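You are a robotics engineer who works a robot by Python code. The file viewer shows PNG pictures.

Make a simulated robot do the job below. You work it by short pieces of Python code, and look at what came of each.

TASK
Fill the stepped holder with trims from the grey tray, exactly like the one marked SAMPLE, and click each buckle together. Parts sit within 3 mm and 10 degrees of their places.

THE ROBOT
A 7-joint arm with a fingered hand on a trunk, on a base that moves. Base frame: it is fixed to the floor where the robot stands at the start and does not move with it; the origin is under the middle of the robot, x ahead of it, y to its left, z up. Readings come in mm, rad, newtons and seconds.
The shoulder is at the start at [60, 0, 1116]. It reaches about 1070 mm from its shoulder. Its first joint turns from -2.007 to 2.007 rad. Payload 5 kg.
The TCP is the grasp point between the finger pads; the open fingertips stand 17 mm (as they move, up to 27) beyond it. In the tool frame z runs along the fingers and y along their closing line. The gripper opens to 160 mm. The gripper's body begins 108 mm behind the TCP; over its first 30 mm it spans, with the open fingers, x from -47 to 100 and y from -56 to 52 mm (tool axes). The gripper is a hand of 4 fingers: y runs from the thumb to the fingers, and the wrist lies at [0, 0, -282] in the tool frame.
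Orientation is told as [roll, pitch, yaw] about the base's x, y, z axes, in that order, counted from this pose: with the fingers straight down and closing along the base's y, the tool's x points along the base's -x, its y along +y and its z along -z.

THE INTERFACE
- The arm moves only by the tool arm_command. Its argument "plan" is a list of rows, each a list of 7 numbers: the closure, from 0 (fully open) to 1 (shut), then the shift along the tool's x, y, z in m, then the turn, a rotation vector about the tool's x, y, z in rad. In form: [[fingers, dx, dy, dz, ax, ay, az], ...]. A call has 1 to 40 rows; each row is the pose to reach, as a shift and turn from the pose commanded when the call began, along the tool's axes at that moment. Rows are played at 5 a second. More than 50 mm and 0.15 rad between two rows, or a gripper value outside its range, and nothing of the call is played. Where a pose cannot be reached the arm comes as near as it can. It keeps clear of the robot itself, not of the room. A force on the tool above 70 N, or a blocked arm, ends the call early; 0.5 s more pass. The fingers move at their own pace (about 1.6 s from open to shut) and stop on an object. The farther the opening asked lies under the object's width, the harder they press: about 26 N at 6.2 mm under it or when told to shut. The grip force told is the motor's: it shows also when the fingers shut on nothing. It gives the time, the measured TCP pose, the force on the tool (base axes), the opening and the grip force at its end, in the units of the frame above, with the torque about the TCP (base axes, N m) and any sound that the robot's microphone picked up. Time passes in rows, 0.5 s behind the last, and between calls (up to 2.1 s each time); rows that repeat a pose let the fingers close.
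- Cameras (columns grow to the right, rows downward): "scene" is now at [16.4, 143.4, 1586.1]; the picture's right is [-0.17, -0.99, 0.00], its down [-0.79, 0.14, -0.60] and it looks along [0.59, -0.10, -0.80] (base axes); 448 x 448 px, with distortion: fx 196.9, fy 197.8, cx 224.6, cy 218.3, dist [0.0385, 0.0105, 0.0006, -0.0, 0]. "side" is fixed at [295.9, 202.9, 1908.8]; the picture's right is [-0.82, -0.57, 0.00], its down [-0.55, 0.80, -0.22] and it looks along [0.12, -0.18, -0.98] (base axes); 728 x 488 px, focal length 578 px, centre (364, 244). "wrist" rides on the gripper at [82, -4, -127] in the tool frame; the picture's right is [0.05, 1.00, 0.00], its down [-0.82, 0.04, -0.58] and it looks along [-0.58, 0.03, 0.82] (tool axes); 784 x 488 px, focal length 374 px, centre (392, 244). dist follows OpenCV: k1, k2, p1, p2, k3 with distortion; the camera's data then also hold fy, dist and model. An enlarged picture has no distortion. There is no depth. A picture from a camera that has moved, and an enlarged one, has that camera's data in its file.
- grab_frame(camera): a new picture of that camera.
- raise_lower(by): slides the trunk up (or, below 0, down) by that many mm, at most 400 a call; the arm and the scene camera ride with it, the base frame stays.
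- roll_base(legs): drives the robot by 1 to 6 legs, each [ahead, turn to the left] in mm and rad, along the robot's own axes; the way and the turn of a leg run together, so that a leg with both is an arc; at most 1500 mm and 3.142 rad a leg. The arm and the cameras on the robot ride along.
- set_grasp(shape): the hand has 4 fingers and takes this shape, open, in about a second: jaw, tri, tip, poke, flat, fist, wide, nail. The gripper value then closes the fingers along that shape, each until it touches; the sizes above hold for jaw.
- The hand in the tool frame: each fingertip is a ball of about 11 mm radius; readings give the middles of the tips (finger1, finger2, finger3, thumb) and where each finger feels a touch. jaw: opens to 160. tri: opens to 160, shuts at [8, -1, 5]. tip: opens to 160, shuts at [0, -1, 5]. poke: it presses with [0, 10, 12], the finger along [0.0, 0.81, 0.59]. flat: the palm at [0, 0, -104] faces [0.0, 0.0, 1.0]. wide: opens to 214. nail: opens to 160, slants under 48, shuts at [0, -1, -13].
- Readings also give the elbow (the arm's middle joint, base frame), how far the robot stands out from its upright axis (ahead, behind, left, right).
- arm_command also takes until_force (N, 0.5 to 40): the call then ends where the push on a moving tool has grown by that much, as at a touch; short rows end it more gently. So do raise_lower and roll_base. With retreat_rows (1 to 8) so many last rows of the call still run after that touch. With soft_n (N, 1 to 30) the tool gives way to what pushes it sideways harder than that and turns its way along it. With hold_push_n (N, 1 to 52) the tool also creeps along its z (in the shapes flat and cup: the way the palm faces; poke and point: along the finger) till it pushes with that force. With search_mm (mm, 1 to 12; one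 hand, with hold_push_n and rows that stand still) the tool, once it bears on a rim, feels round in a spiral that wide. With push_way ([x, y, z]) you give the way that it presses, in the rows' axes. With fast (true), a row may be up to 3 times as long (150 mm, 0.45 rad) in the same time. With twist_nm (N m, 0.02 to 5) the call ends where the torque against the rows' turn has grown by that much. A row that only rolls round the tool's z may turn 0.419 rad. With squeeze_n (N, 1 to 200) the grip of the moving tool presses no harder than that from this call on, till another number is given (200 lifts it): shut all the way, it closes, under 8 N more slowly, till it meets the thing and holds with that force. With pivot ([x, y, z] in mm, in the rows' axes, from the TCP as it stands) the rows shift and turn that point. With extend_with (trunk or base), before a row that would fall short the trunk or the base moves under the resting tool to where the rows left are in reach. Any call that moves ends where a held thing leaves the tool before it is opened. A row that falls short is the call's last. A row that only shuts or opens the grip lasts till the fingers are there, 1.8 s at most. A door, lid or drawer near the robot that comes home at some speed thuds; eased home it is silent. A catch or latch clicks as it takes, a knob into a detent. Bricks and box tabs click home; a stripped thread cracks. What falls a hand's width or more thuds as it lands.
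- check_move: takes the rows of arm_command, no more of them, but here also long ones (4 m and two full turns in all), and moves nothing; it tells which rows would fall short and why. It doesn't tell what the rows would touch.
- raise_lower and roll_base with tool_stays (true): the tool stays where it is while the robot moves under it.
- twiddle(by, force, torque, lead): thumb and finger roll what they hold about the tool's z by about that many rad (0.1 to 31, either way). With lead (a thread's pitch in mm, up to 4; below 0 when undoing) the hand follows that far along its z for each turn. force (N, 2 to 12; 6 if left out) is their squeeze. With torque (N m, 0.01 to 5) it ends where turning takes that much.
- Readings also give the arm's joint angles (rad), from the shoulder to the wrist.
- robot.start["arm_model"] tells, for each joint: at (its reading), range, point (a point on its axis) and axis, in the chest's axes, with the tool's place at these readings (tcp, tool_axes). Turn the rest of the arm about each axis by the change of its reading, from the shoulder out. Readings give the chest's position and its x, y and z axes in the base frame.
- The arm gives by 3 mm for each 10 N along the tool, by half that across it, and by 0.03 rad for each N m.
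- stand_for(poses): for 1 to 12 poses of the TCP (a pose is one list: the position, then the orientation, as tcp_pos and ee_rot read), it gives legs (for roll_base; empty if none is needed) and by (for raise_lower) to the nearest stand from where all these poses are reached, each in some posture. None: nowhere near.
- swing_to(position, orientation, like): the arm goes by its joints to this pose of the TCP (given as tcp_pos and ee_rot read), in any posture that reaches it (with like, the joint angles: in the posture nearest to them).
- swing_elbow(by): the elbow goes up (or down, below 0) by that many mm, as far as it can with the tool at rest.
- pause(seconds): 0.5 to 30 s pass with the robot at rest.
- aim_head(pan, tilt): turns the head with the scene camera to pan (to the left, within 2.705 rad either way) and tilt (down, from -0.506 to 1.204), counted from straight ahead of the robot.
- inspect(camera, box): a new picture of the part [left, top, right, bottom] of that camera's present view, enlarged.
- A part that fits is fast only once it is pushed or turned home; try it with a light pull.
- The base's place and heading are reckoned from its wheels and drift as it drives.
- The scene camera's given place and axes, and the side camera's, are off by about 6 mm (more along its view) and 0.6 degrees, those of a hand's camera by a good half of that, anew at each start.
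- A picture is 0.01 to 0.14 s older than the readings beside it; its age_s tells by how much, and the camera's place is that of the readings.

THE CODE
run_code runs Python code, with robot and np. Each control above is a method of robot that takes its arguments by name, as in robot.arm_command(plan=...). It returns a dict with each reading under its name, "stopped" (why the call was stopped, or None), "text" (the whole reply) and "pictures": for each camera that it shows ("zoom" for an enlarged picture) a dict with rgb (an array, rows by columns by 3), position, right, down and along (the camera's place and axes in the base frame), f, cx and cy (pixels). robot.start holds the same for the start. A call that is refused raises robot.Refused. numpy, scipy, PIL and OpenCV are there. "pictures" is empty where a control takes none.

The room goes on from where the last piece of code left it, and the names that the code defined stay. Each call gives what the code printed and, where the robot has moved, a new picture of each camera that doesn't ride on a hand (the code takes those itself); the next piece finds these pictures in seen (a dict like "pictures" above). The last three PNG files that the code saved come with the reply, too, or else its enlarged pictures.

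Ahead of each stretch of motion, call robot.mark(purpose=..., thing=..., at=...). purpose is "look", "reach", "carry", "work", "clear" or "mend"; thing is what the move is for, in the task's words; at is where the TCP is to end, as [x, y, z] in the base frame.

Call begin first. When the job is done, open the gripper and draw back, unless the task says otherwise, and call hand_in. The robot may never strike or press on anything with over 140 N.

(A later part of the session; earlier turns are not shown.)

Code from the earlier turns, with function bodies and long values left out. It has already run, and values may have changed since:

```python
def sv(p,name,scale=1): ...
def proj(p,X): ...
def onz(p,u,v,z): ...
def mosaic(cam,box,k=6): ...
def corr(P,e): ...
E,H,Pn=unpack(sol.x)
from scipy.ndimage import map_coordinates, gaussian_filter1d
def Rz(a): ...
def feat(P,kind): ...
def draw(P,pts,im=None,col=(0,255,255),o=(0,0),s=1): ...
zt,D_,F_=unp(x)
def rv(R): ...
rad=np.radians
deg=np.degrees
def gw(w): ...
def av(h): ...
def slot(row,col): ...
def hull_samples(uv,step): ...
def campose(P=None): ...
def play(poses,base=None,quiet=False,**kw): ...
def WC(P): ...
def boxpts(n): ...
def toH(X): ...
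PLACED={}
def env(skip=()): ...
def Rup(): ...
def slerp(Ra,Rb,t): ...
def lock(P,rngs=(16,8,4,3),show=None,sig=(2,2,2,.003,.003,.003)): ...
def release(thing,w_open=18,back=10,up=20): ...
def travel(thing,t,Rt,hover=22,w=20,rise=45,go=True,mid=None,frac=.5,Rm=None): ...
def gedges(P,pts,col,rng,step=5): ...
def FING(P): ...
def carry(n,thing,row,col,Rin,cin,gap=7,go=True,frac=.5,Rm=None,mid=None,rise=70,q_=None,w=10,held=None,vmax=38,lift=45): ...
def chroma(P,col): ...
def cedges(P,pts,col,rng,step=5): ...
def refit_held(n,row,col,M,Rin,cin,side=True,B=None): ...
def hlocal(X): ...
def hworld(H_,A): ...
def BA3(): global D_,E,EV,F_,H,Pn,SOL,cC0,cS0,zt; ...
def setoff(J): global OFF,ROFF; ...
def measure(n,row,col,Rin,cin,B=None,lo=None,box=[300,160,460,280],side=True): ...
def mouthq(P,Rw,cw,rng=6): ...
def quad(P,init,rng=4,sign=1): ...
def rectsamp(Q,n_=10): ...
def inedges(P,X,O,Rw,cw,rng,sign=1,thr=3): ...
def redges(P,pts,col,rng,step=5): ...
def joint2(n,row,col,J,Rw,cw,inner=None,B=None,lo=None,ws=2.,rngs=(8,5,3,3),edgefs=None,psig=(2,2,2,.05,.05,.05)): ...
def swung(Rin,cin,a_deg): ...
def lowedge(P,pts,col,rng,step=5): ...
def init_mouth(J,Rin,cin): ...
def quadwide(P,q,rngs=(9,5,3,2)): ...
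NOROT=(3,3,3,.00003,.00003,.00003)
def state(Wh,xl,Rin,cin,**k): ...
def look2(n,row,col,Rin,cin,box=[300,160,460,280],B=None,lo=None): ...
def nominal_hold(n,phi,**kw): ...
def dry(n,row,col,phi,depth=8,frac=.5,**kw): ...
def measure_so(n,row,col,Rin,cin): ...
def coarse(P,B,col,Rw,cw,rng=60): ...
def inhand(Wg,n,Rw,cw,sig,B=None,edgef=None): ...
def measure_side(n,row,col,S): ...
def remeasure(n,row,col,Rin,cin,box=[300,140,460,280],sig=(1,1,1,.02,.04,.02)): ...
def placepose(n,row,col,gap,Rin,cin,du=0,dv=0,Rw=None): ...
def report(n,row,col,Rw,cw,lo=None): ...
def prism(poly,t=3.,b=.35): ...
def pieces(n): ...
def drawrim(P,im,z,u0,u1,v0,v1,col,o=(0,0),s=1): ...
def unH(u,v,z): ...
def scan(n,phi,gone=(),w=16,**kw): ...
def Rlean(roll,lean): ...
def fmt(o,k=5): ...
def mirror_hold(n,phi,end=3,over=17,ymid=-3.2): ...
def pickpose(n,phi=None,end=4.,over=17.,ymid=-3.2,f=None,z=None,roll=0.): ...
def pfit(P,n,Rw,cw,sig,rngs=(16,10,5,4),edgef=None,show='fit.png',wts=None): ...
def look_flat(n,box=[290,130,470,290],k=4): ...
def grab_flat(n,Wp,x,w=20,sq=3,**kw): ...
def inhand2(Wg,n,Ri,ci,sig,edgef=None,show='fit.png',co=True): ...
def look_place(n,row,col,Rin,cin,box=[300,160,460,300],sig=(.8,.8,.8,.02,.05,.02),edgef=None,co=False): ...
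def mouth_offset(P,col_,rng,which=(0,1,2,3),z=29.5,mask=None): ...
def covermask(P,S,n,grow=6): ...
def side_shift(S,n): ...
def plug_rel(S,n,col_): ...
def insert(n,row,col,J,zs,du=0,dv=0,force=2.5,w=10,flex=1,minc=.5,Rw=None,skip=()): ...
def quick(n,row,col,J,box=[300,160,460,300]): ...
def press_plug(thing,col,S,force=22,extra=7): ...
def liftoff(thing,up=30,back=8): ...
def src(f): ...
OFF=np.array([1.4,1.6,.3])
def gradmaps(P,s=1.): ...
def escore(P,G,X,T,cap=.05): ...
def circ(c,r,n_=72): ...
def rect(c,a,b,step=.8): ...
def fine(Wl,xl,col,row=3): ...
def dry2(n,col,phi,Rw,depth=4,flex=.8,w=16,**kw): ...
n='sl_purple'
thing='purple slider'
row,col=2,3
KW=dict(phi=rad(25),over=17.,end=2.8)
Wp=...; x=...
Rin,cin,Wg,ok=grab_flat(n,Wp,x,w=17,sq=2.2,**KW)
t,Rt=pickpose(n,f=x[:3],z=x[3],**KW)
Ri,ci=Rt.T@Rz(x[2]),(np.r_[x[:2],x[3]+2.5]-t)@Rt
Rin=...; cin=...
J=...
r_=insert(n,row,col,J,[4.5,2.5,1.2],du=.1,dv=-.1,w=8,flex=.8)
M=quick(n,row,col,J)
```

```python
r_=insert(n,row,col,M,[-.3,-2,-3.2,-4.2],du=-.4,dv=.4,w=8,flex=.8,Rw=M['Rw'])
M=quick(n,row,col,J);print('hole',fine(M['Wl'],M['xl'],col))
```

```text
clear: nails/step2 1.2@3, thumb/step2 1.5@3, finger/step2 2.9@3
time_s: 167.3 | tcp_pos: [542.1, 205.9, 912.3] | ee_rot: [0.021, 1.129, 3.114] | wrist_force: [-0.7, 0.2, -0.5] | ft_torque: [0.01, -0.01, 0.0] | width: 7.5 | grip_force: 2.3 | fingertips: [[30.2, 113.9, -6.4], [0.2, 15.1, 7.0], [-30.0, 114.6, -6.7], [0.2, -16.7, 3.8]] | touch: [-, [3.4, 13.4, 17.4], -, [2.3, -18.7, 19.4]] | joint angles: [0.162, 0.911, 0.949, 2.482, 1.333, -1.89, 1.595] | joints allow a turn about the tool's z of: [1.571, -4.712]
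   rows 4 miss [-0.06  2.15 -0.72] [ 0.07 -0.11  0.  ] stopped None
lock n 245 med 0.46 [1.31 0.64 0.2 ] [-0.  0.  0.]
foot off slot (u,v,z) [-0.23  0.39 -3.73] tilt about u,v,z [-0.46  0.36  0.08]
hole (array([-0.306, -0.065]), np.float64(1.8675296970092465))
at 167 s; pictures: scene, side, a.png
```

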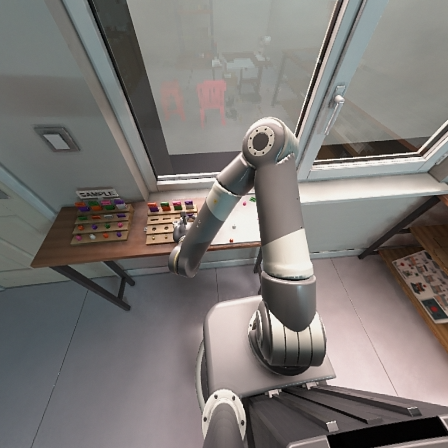

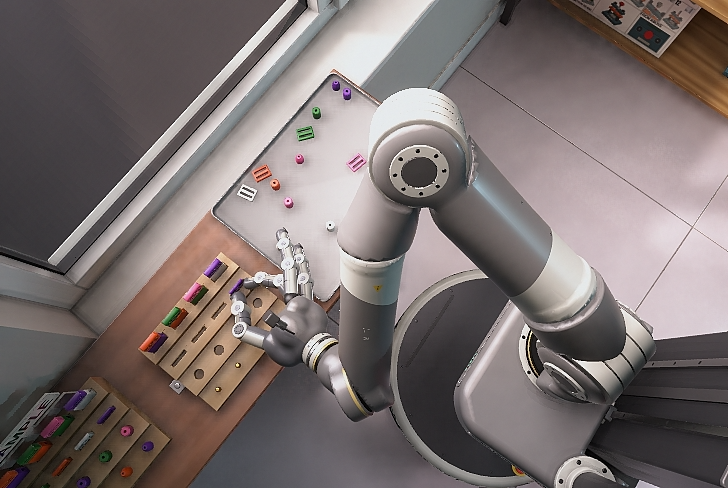

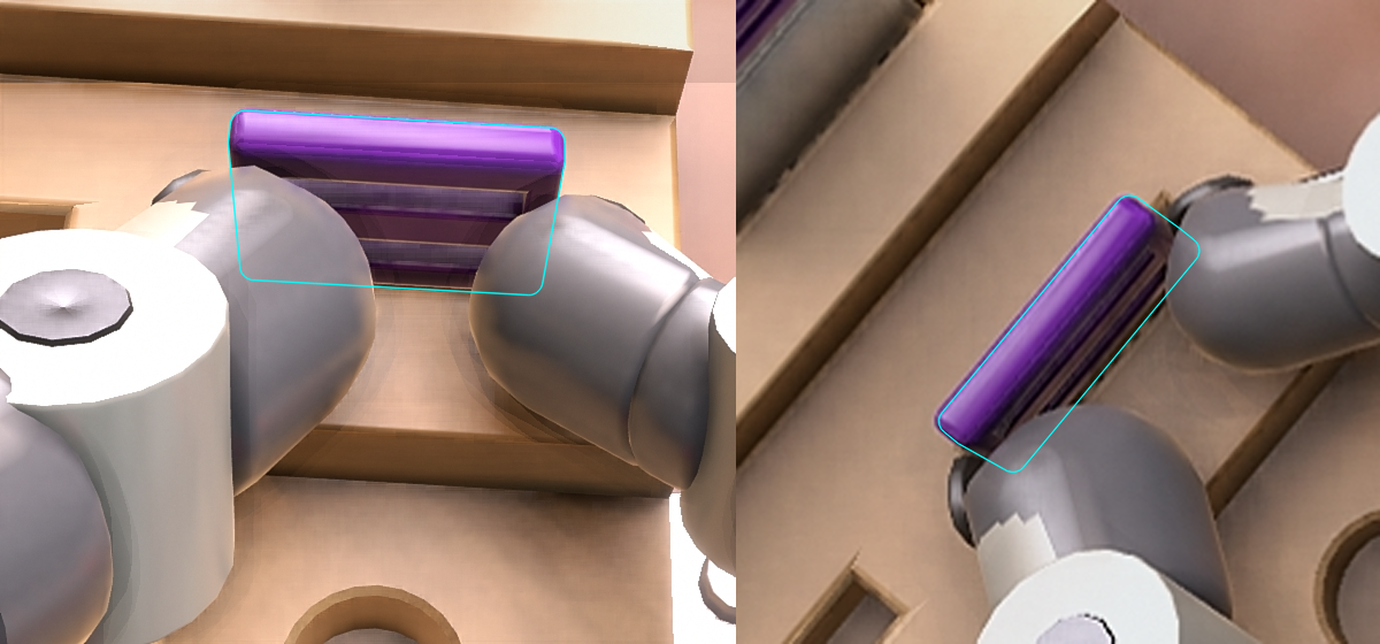

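```python
setoff(M);PLACED[n]=(2,3)
r_=release(thing,w_open=17,back=8,up=22);print(r_.get('heard'))
def seat(n,row,col,k=6,box=[310,150,470,290]):
    Wl=mosaic('wrist',[0,130,620,488] if col>=2 else [100,130,720,488],k=2.5);Ll,xl=lock(Wl,sig=NOROT)
    Wh=mosaic('wrist',box,k=k);L=corr(WC(Wh),xl);col_=n.split('_')[1];chroma(L,col_);feat(L,'lum');FING(L)
    Rw,cw=Rup(),slot(row,col)+[0,0,11.95-9]
    def ef(P,pts,c,rng):
        e,N=cedges(P,pts,c,rng);ok=pts[N[:,2].astype(int),2]>H['z2']+2;return e[ok],N[ok]
    Rw,cw=pfit(L,n,Rw,cw,(4,.5,.5,.02,.02,.05),edgef=ef,show='fit.png');report(n,row,col,Rw,cw);return Wh
Wh=seat(n,row,col)
```

```text
OFF [0.49 1.35 0.41] [-0. -0.  0.]
   rows 4 miss [-0.03 -0.18 -0.99] [0.07 0.02 0.06] stopped None
None
lock n 273 med 0.46 [ 2.94 -0.53  0.6 ] [-0. -0. -0.]
pfit n [68] med 0.23 shift [-0.84  0.38  0.01] [0.08 0.   0.4 ]
foot off slot (u,v,z) [-0.01  0.29 -9.84] tilt about u,v,z [-0.4   0.    0.08]
at 169 s; pictures: scene, side, fit.png
```

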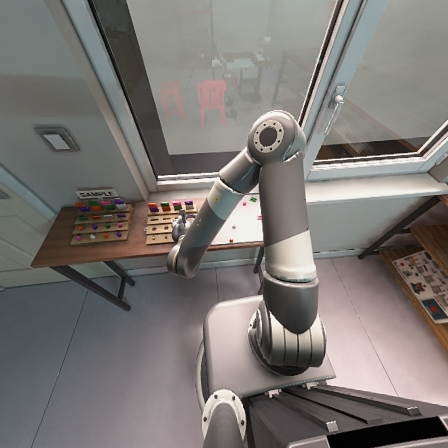

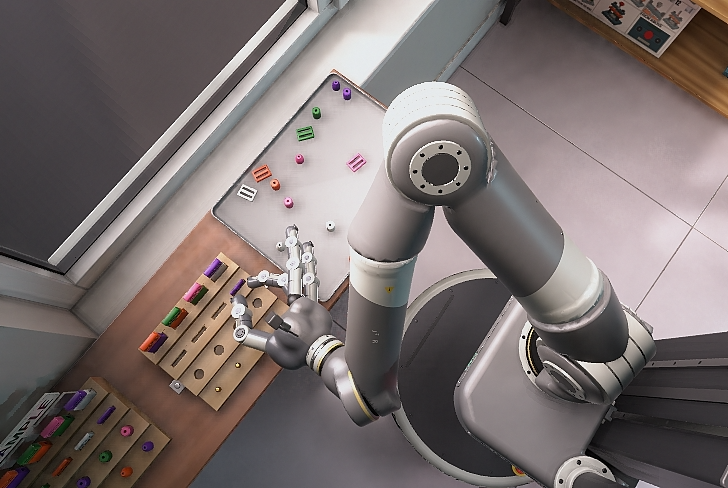

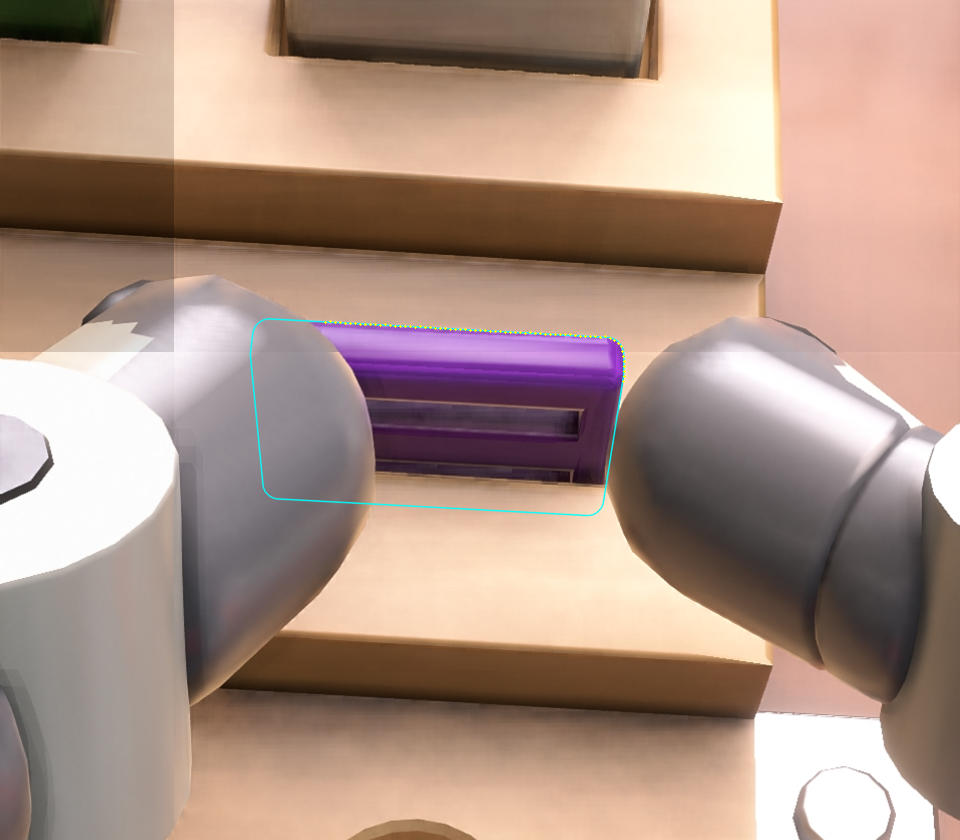

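```python
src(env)
n='sl_white';thing='white slider';row,col=2,2;KW=dict(phi=rad(24),over=17.,end=2.8,ymid=-3.9)
dry2(n,2,24,Rlean(0,0),over=17,end=2.8,ymid=-3.9,w=15)
t,Rt=pickpose(n,**KW)
r_=travel(thing,t,Rt,w=15,hover=20)
if r_:
    Wp,x=look_flat(n,k=6);Wq=mosaic('wrist',[180,100,480,330],k=4);sv(Wq['rgb'],'b.png')
```

```text
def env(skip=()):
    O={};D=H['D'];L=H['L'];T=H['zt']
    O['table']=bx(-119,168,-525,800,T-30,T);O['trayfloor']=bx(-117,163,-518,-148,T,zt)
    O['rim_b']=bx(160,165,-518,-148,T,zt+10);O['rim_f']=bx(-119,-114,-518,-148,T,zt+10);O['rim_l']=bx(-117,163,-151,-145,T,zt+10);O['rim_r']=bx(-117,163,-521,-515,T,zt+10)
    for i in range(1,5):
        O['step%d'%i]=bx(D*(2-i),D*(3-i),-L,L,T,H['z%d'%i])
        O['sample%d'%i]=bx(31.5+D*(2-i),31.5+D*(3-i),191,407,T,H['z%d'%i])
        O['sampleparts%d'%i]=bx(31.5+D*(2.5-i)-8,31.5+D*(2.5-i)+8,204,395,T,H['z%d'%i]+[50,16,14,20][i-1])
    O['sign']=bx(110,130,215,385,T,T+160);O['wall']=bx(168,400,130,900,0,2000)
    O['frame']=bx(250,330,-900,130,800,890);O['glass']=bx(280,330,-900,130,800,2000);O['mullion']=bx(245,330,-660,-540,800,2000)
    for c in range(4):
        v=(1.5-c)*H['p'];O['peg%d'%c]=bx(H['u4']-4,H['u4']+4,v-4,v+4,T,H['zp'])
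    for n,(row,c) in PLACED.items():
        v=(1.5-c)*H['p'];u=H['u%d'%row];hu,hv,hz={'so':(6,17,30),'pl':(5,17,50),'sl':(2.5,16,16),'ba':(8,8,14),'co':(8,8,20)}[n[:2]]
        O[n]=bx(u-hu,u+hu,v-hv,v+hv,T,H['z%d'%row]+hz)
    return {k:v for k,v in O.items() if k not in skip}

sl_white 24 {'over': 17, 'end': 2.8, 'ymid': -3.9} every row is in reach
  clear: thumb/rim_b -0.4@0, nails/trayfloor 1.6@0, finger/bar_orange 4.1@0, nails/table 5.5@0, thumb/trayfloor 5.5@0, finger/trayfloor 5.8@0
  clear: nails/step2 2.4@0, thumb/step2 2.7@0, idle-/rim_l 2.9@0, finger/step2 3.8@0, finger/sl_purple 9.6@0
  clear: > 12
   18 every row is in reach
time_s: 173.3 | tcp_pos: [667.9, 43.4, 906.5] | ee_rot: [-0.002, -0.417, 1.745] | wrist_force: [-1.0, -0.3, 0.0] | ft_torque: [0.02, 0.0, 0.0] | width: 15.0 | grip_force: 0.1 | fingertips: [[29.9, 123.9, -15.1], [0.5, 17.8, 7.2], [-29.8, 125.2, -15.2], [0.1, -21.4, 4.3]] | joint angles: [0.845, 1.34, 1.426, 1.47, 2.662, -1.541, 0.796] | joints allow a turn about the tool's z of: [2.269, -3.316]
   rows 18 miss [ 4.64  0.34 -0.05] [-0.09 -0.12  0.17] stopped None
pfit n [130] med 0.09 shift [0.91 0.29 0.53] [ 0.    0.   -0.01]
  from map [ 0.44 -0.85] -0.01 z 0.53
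at 173 s; pictures: scene, side, a.png, b.png
```

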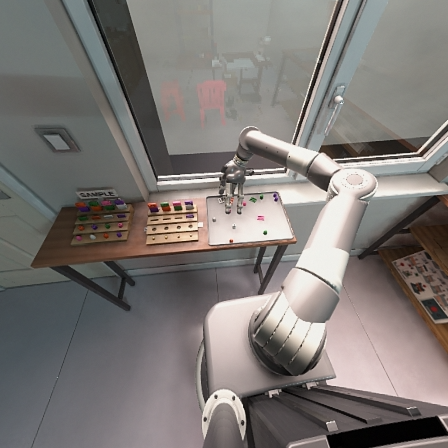

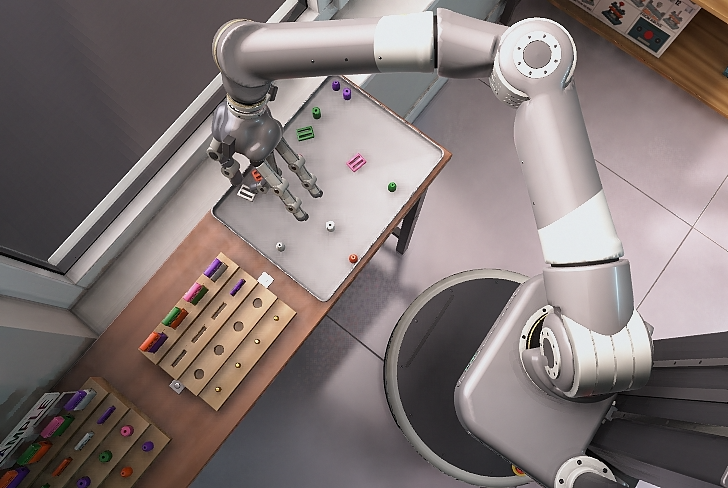

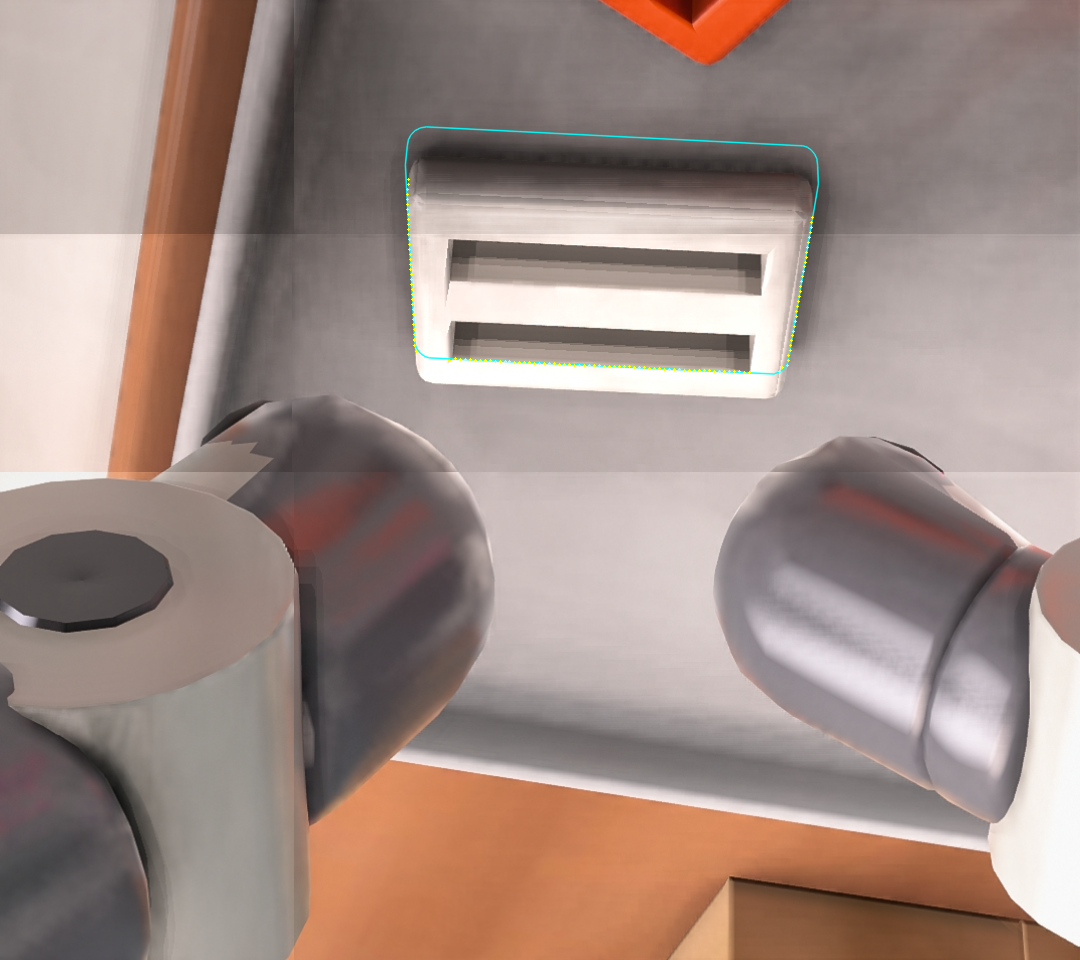

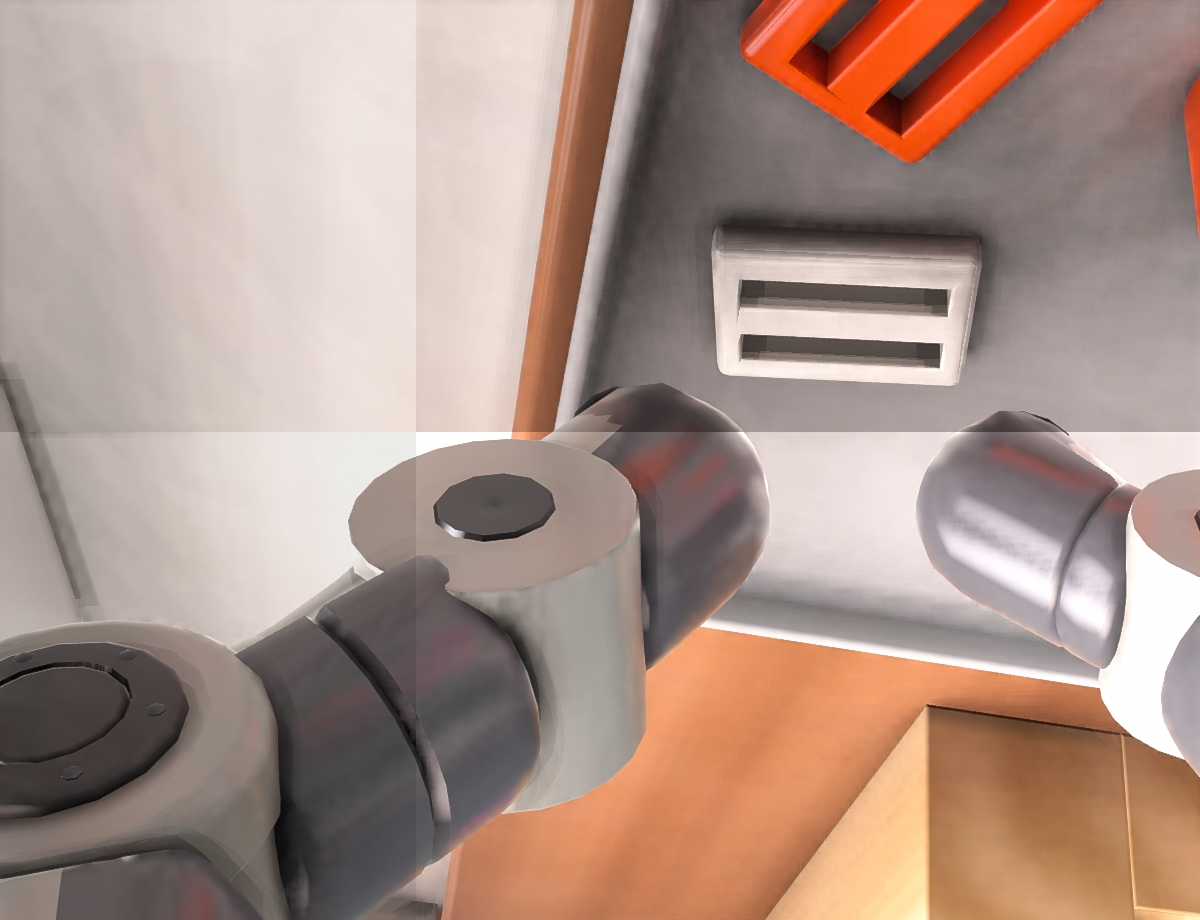

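```python
def wedges(P,pts,col,rng,step=5,thr=.004):
    """outline of a white part: brighter inside than outside, finger pixels left out"""
    p,N=hull_samples(proj(P,pts),step);n_=N[:,:2];t=np.arange(-rng,rng+.01,.25);Hh,Ww=P['rgb'].shape[:2]
    q=p[:,None]+n_[:,None]*t[None,:,None];v=np.log(map_coordinates(feat(P,'lum'),[q[...,1],q[...,0]],order=1,mode='nearest')+20)
    g=-gaussian_filter1d(v,3,axis=1,order=1);k=g.argmax(1);e=p+n_*t[k][:,None];ok=(k>1)&(k<len(t)-2)&(g.max(1)>thr)
    if P.get('fmask') is not None:
        o=np.clip(np.round(e).astype(int),0,[Ww-1,Hh-1]);ok&=~P['fmask'][o[:,1],o[:,0]]
    return e[ok],N[ok]
P=WC(Wp);Rw,cw=Rz(x[2]),np.r_[x[:2],x[3]+2.5];uu,vv=proj(P,cw)[0];cw=onz(P,uu-2,vv+27,zt+2.5)
Rw,cw=pfit(P,n,Rw,cw,(3,3,1.5,.001,.001,.1),edgef=wedges,show='a.png',rngs=(8,6,4,3))
x=np.r_[cw[:2],np.arctan2(Rw[1,0],Rw[0,0]),cw[2]-2.5];print(x,x[:3]-F_[n])
# rim: outer top edge against the table, and where the floor's shadow ends
for uv in[(250,50),(221,200),(190,370),(278,50),(250,200),(218,370)]:
    X=onz(P,*uv,x[3]+10);print(uv,((X-cw)@Rw).round(1),toH(X)[0].round(1))
t,Rt=pickpose(n,f=x[:3],z=x[3],**KW);print('thumb ball',((t+Rt@[0,-21,4]-cw)@Rw).round(1))
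```

```text
pfit n [238] med 0.25 shift [ 0.49 -0.02  0.63] [ 0.02 -0.44  0.13]
[665.411  55.257  -1.398 865.176] [-0.141  2.514  0.002]
(250, 50) [31.3 25.4  7.3] [ 164.5 -245.6  875.2]
(221, 200) [16.2 29.   7.4] [ 164.6 -230.1  875.2]
(190, 370) [-4.2 33.8  7.5] [ 164.5 -209.2  875.2]
(278, 50) [31.4 23.4  7.3] [ 162.7 -246.2  875.2]
(250, 200) [16.4 26.9  7.4] [ 162.5 -230.8  875.2]
(218, 370) [-4.  31.5  7.5] [ 162.3 -209.9  875.2]
thumb ball [ 7.6 17.1 15.8]
at 173 s; pictures: a.png
```

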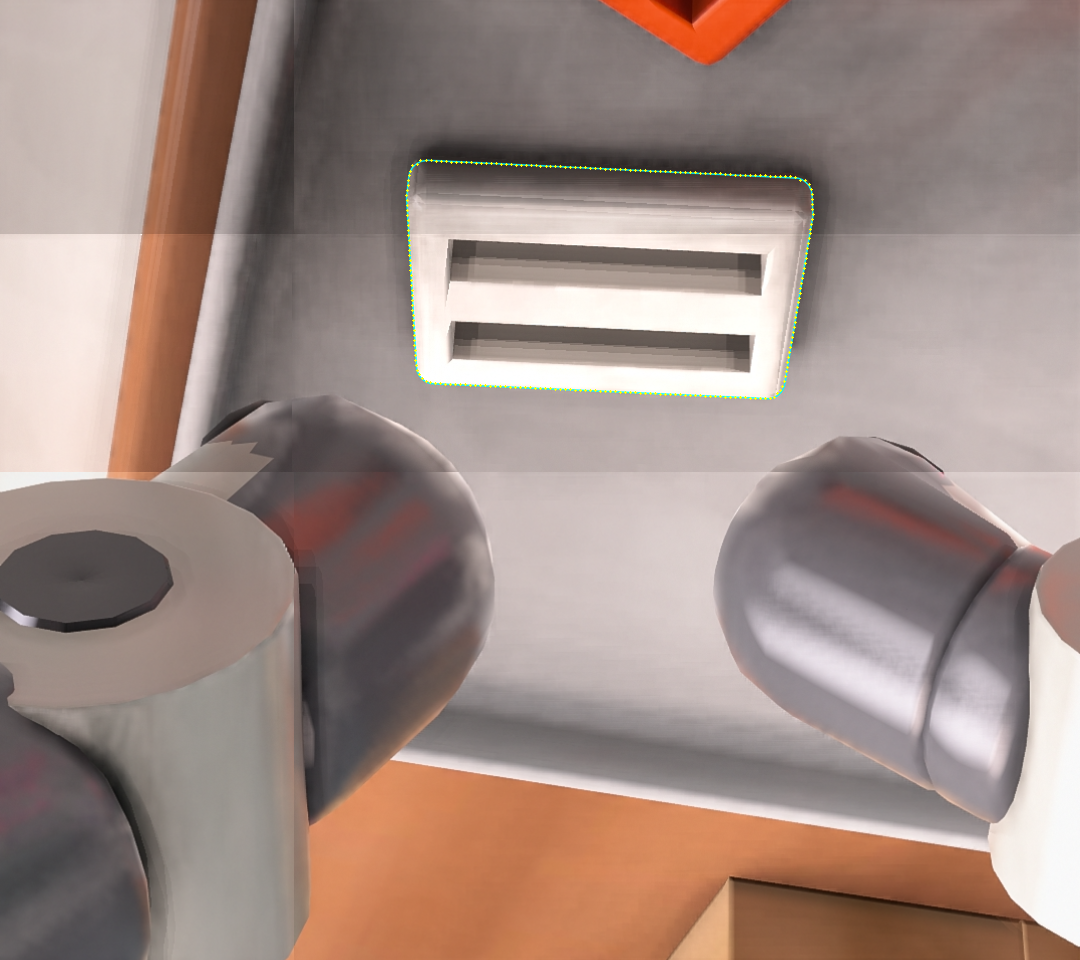

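```python
KW['ymid']=-3.4
def grab_sl(n,Wp,x,w=16,sq=2.2,**kw):
    f,z=x[:3],x[3];p,R=campose(Wp);t,Rt=pickpose(n,f=f,z=z,**kw);g=gw(w)
    ps=[(p+(t-p)*[a,a,b],slerp(R,Rt,a),g) for a,b in[(.7,.22),(1,.52),(1,.8),(1,.96),(1,1)]]+[(t,Rt,g),(t,Rt,1.)]
    r_=play(ps,(p,R),squeeze_n=sq)
    Wg=mosaic('wrist',[300,160,460,280],k=6);sv(Wg['rgb'],'g.png');d=D_['sl']
    Ri,ci=Rt.T@Rz(f[2]),(np.r_[f[:2],z+d[2]]-t)@Rt
    tc=r_.get('touch');ok=bool(tc and tc[1] and tc[3] and abs((tc[1][1]-tc[3][1])-2*d[1])<2.5 and r_['width']<11)
    if ok: ci[1]=(tc[1][1]+tc[3][1])/2
    im=Wg['rgb'].copy();p2,R2=campose(Wg);draw(WC(Wg),boxpts(n)@(R2@Ri).T+p2+R2@ci,im);sv(im,'g.png')
    print('  held' if ok else '  NOT HELD AS PLANNED');return Ri,ci,Wg,ok
Rin,cin,Wg,ok=grab_sl(n,Wp,x,w=15,**KW)
```

```text
time_s: 175.4 | tcp_pos: [662.1, 45.9, 886.3] | ee_rot: [0.007, -0.42, 1.738] | wrist_force: [0.1, -0.2, 0.2] | mean force: [-0.06, 0.08, 0.51] | ft_torque: [0.0, 0.01, -0.02] | width: 5.9 | grip_force: 2.4 | fingertips: [[29.8, 120.4, -11.1], [-0.3, 13.6, 6.7], [-29.7, 118.7, -10.3], [-0.1, -17.8, 4.8]] | touch: [-, [3.8, 12.3, 19.1], -, [2.7, -20.1, 18.3]] | joint angles: [0.843, 1.363, 1.403, 1.485, 2.634, -1.506, 0.787] | joints allow a turn about the tool's z of: [2.443, -2.967]
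   rows 7 miss [-1.53  0.24 -0.88] [ 0.    0.37 -0.14] stopped None
  held
at 175 s; pictures: scene, side, g.png
```

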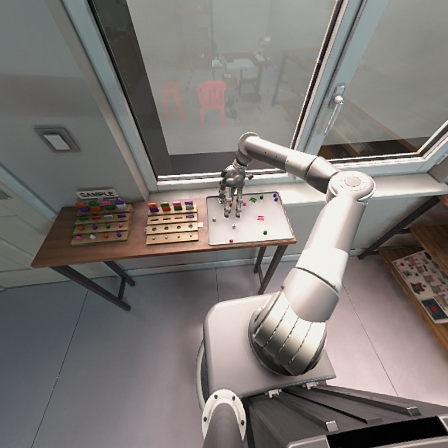

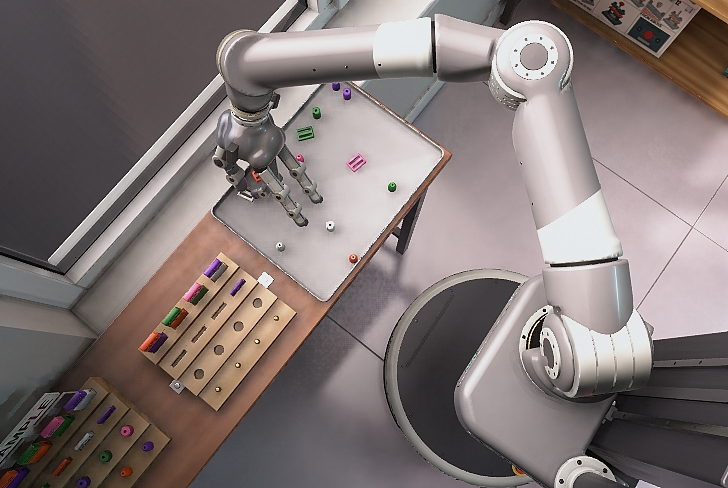

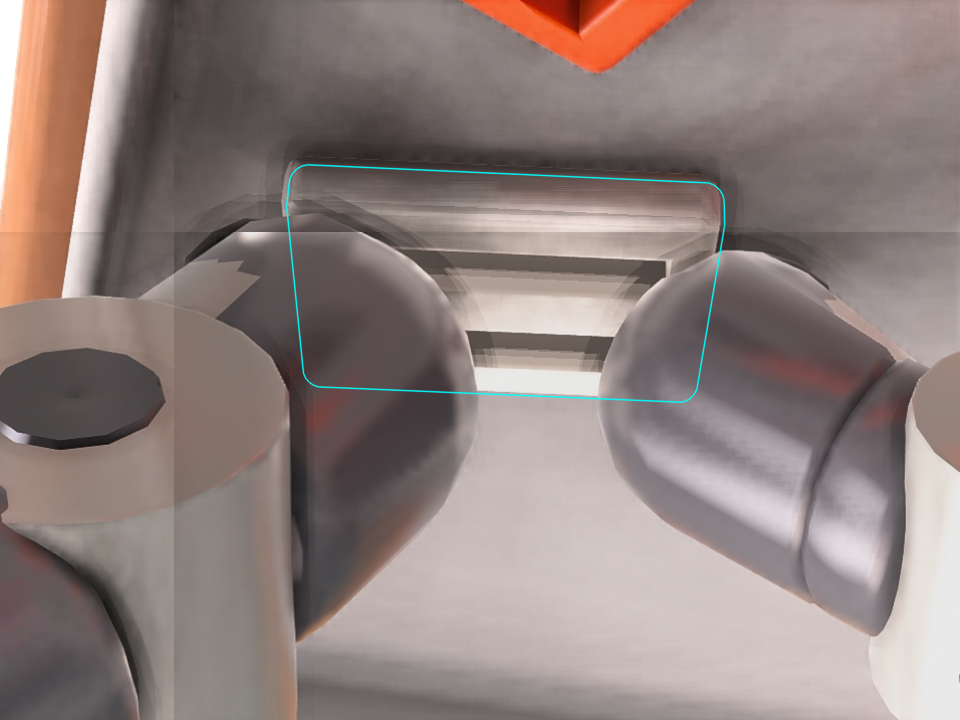

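```python
OFF=np.array([.2,1.3,.3])
r_=carry(n,thing,row,col,Rin,cin,gap=6,rise=85)
if r_: J=look_place(n,row,col,Rin,cin);print('hole',fine(J['Wl'],J['xl'],col))
```

```text
clear: held/pl_purple 0.8@9, nails/pl_purple 10.3@10
   20 every row is in reach
NOT MOVED
at 175 s; pictures: scene, side
```

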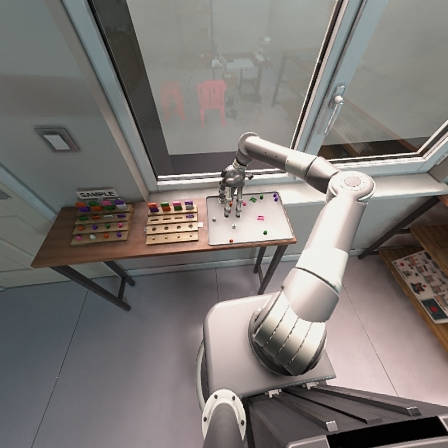

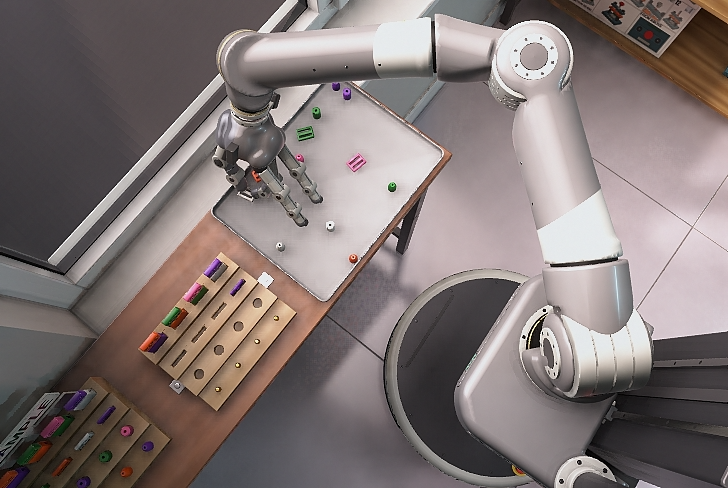

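```python
r_=carry(n,thing,row,col,Rin,cin,gap=6,mid=[555,140,995])
if r_: J=look_place(n,row,col,Rin,cin);print('hole',fine(J['Wl'],J['xl'],col))
```

```text
clear: > 12
   20 every row is in reach
time_s: 179.8 | tcp_pos: [546.2, 256.9, 925.1] | ee_rot: [-0.005, 1.156, 3.077] | wrist_force: [0.4, -0.6, -1.2] | ft_torque: [-0.01, -0.02, -0.02] | width: 6.5 | grip_force: 2.5 | fingertips: [[30.3, 115.5, -7.5], [0.4, 13.6, 5.6], [-30.2, 114.3, -6.6], [0.1, -17.8, 4.8]] | touch: [-, [4.1, 12.4, 17.5], -, [2.8, -19.8, 18.7]] | joint angles: [0.009, 0.902, 0.937, 2.381, 1.449, -1.915, 1.621] | joints allow a turn about the tool's z of: [1.396, -4.712]
   rows 20 miss [-0.33  1.26  0.9 ] [ 0.1  -0.24  0.1 ] stopped None
lock n 261 med 0.96 [ 2.26  0.36 -0.94] [-0. -0.  0.]
pfit n [127] med 0.13 shift [ 0.47  0.05 -0.09] [-0.16  2.48 -0.12]
foot off slot (u,v,z) [-1.62 -0.78  8.08] tilt about u,v,z [ 0.23  2.27 -0.04]
hole (array([-0.168,  0.402]), np.float64(1.8938286283175971))
at 180 s; pictures: scene, side, lock.png, fit.png, side.png
```

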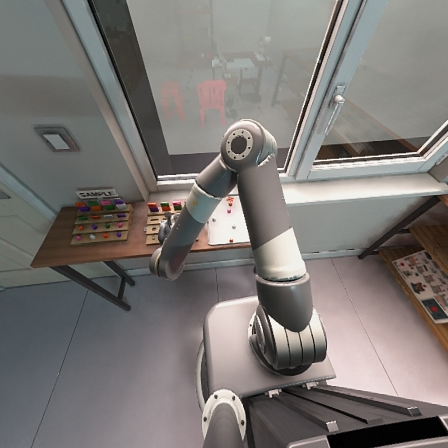

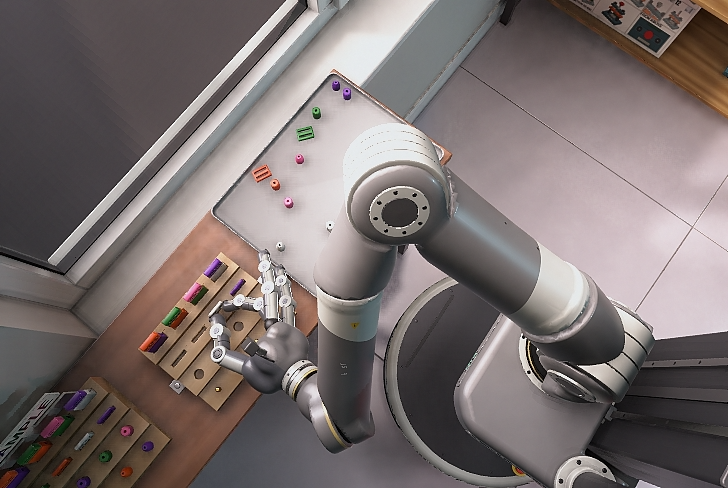

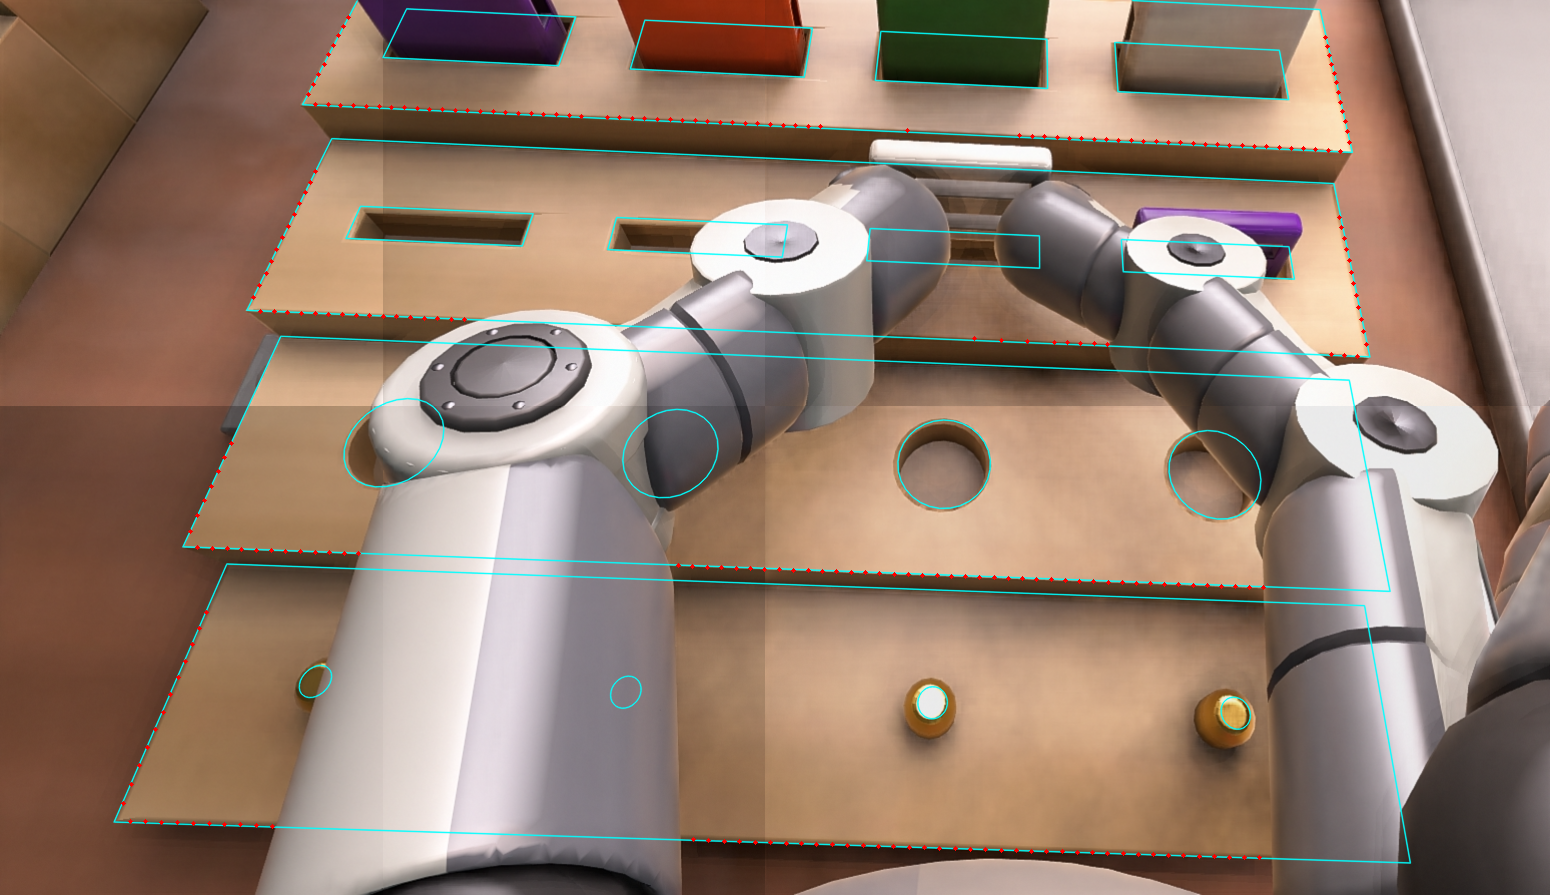

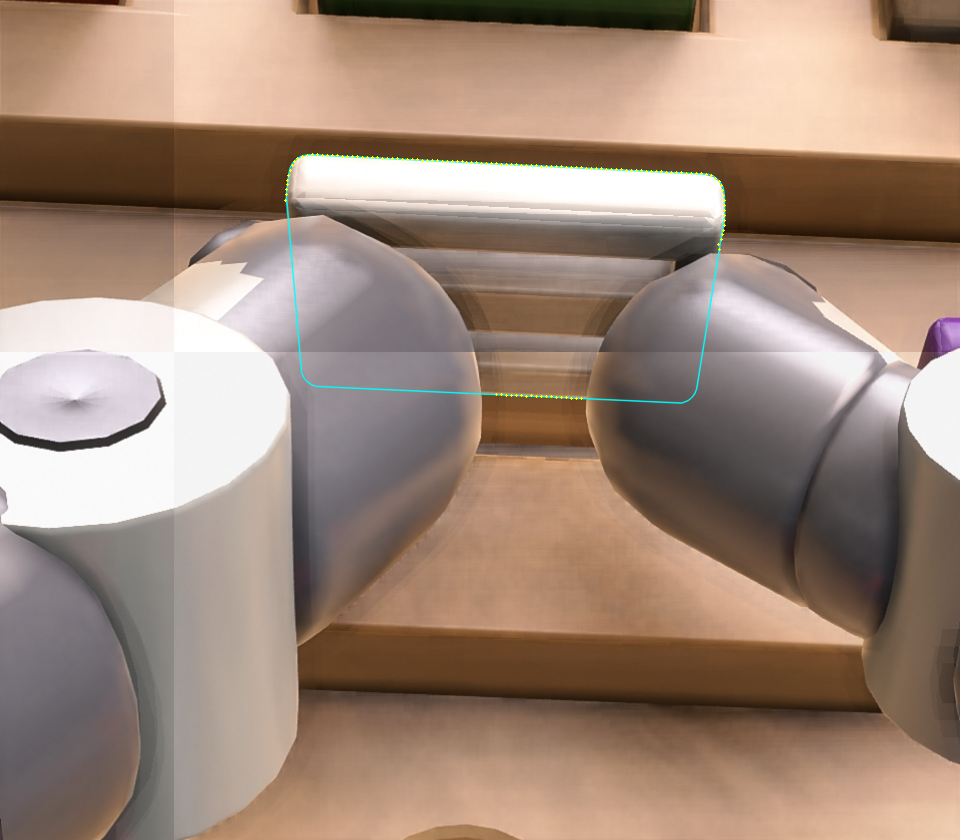

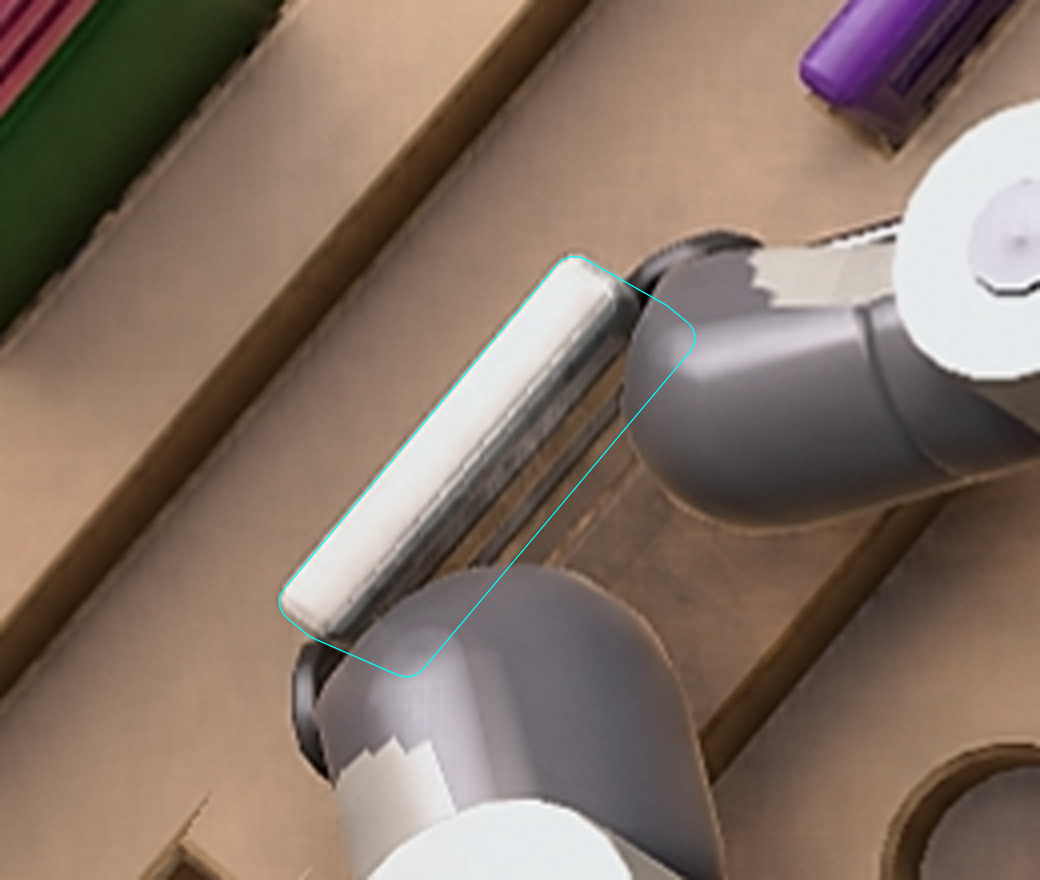

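```python
robot.mark(purpose='carry',thing=thing,at=list(map(float,J['pL']+OFF-[0,0,12])))
r_=insert(n,row,col,J,[5,2.7,1.3],du=-.4,dv=.2,w=7,flex=.8,Rw=J['Rw'])
M=quick(n,row,col,J);print('hole',fine(M['Wl'],M['xl'],col))
```

```text
clear: nails/step2 7.2@2, idle-/rim_l 7.3@2, thumb/step2 7.5@2, finger/step2 8.5@2
time_s: 180.8 | tcp_pos: [548.3, 255.7, 918.7] | ee_rot: [-0.006, 1.155, 3.073] | wrist_force: [0.7, 0.4, -0.4] | ft_torque: [0.01, -0.06, 0.0] | width: 6.5 | grip_force: 2.3 | fingertips: [[30.3, 115.5, -7.5], [0.4, 13.6, 5.6], [-30.2, 114.3, -6.6], [0.1, -17.8, 4.8]] | touch: [-, [3.8, 11.7, 18.0], -, [3.0, -20.0, 19.0]] | joint angles: [0.002, 0.918, 0.92, 2.374, 1.436, -1.916, 1.63] | joints allow a turn about the tool's z of: [1.396, -4.712]
   rows 3 miss [2.01 1.31 0.06] [ 0.03  0.03 -0.19] stopped None
lock n 252 med 1.14 [2.53 0.68 0.55] [-0. -0.  0.]
foot off slot (u,v,z) [ 0.26 -1.07  1.12] tilt about u,v,z [ 0.31  2.31 -0.17]
hole (array([-0.264,  0.432]), np.float64(1.876385870649767))
at 181 s; pictures: scene, side, a.png
```

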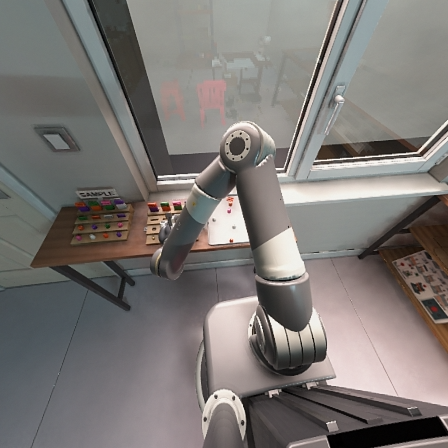

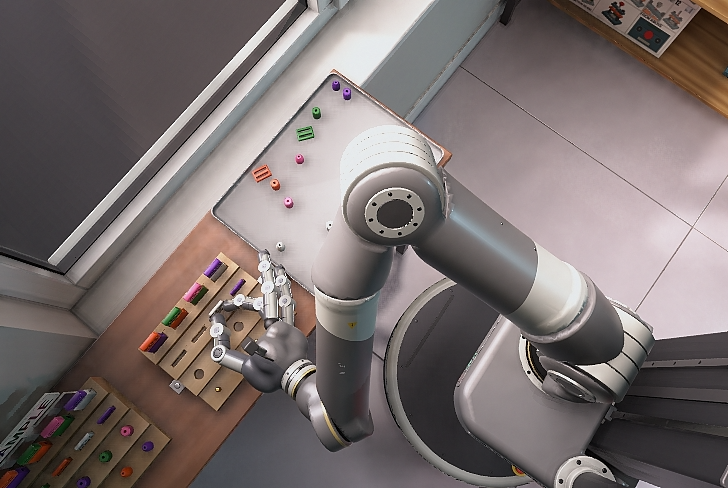

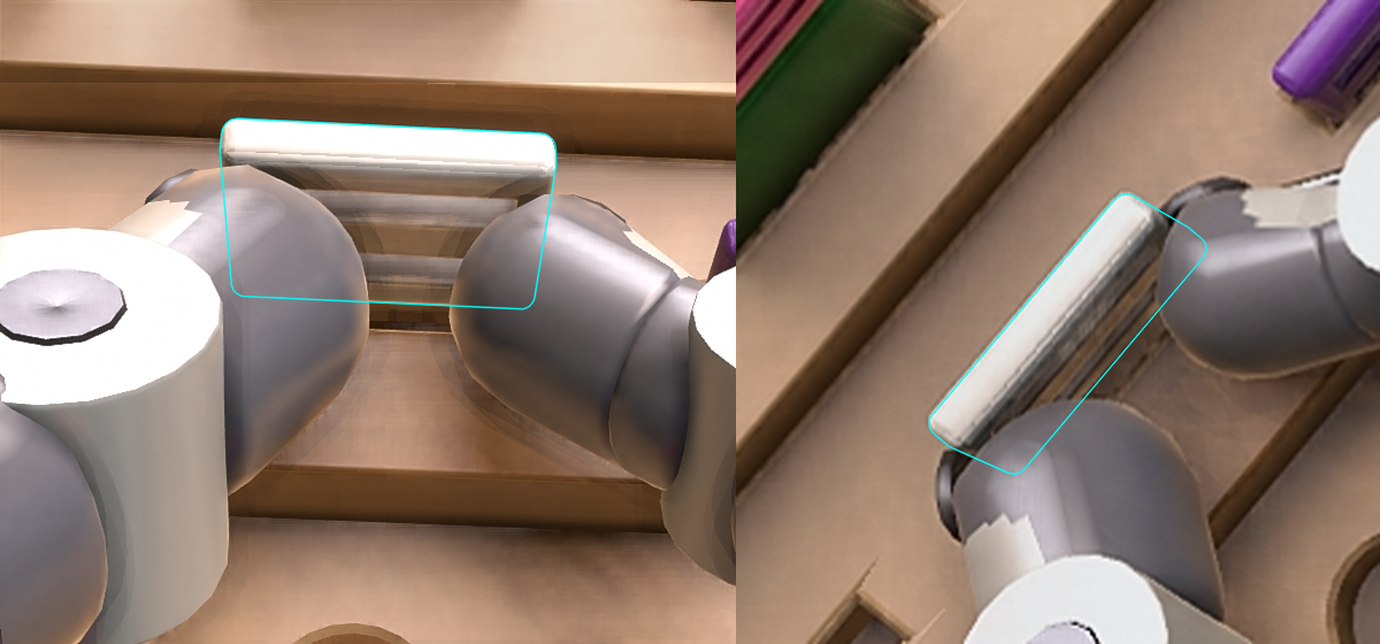

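```python
r_=insert(n,row,col,M,[.9,-.3,-1.8,-3.1,-4.1],du=0.,dv=.25,w=7,flex=.8,Rw=M['Rw'])
M=quick(n,row,col,J);print('hole',fine(M['Wl'],M['xl'],col))
```

```text
clear: nails/step2 1.8@4, idle-/rim_l 1.8@4, thumb/step2 2.1@4, finger/step2 3.1@4
time_s: 182.1 | tcp_pos: [547.2, 257.3, 913.8] | ee_rot: [-0.008, 1.155, 3.071] | wrist_force: [0.2, -1.1, 1.9] | ft_torque: [0.01, -0.03, 0.0] | width: 6.5 | grip_force: 1.7 | fingertips: [[30.3, 115.5, -7.5], [-0.4, 13.9, 7.8], [-30.2, 114.3, -6.6], [0.1, -17.8, 4.8]] | touch: [-, [5.6, 12.8, 18.1], -, [-0.1, -18.8, 19.7]] | joint angles: [-0.012, 0.929, 0.908, 2.365, 1.436, -1.925, 1.642] | joints allow a turn about the tool's z of: [1.396, -4.712]
   rows 5 miss [0.5  2.87 0.56] [-0.   -0.01 -0.06] stopped None
lock n 260 med 0.65 [1.77 0.88 0.05] [-0. -0.  0.]
foot off slot (u,v,z) [-0.36  1.58 -3.81] tilt about u,v,z [ 0.27  2.32 -0.24]
hole (array([-0.319,  0.844]), np.float64(1.8464793492665552))
at 182 s; pictures: scene, side, a.png
```

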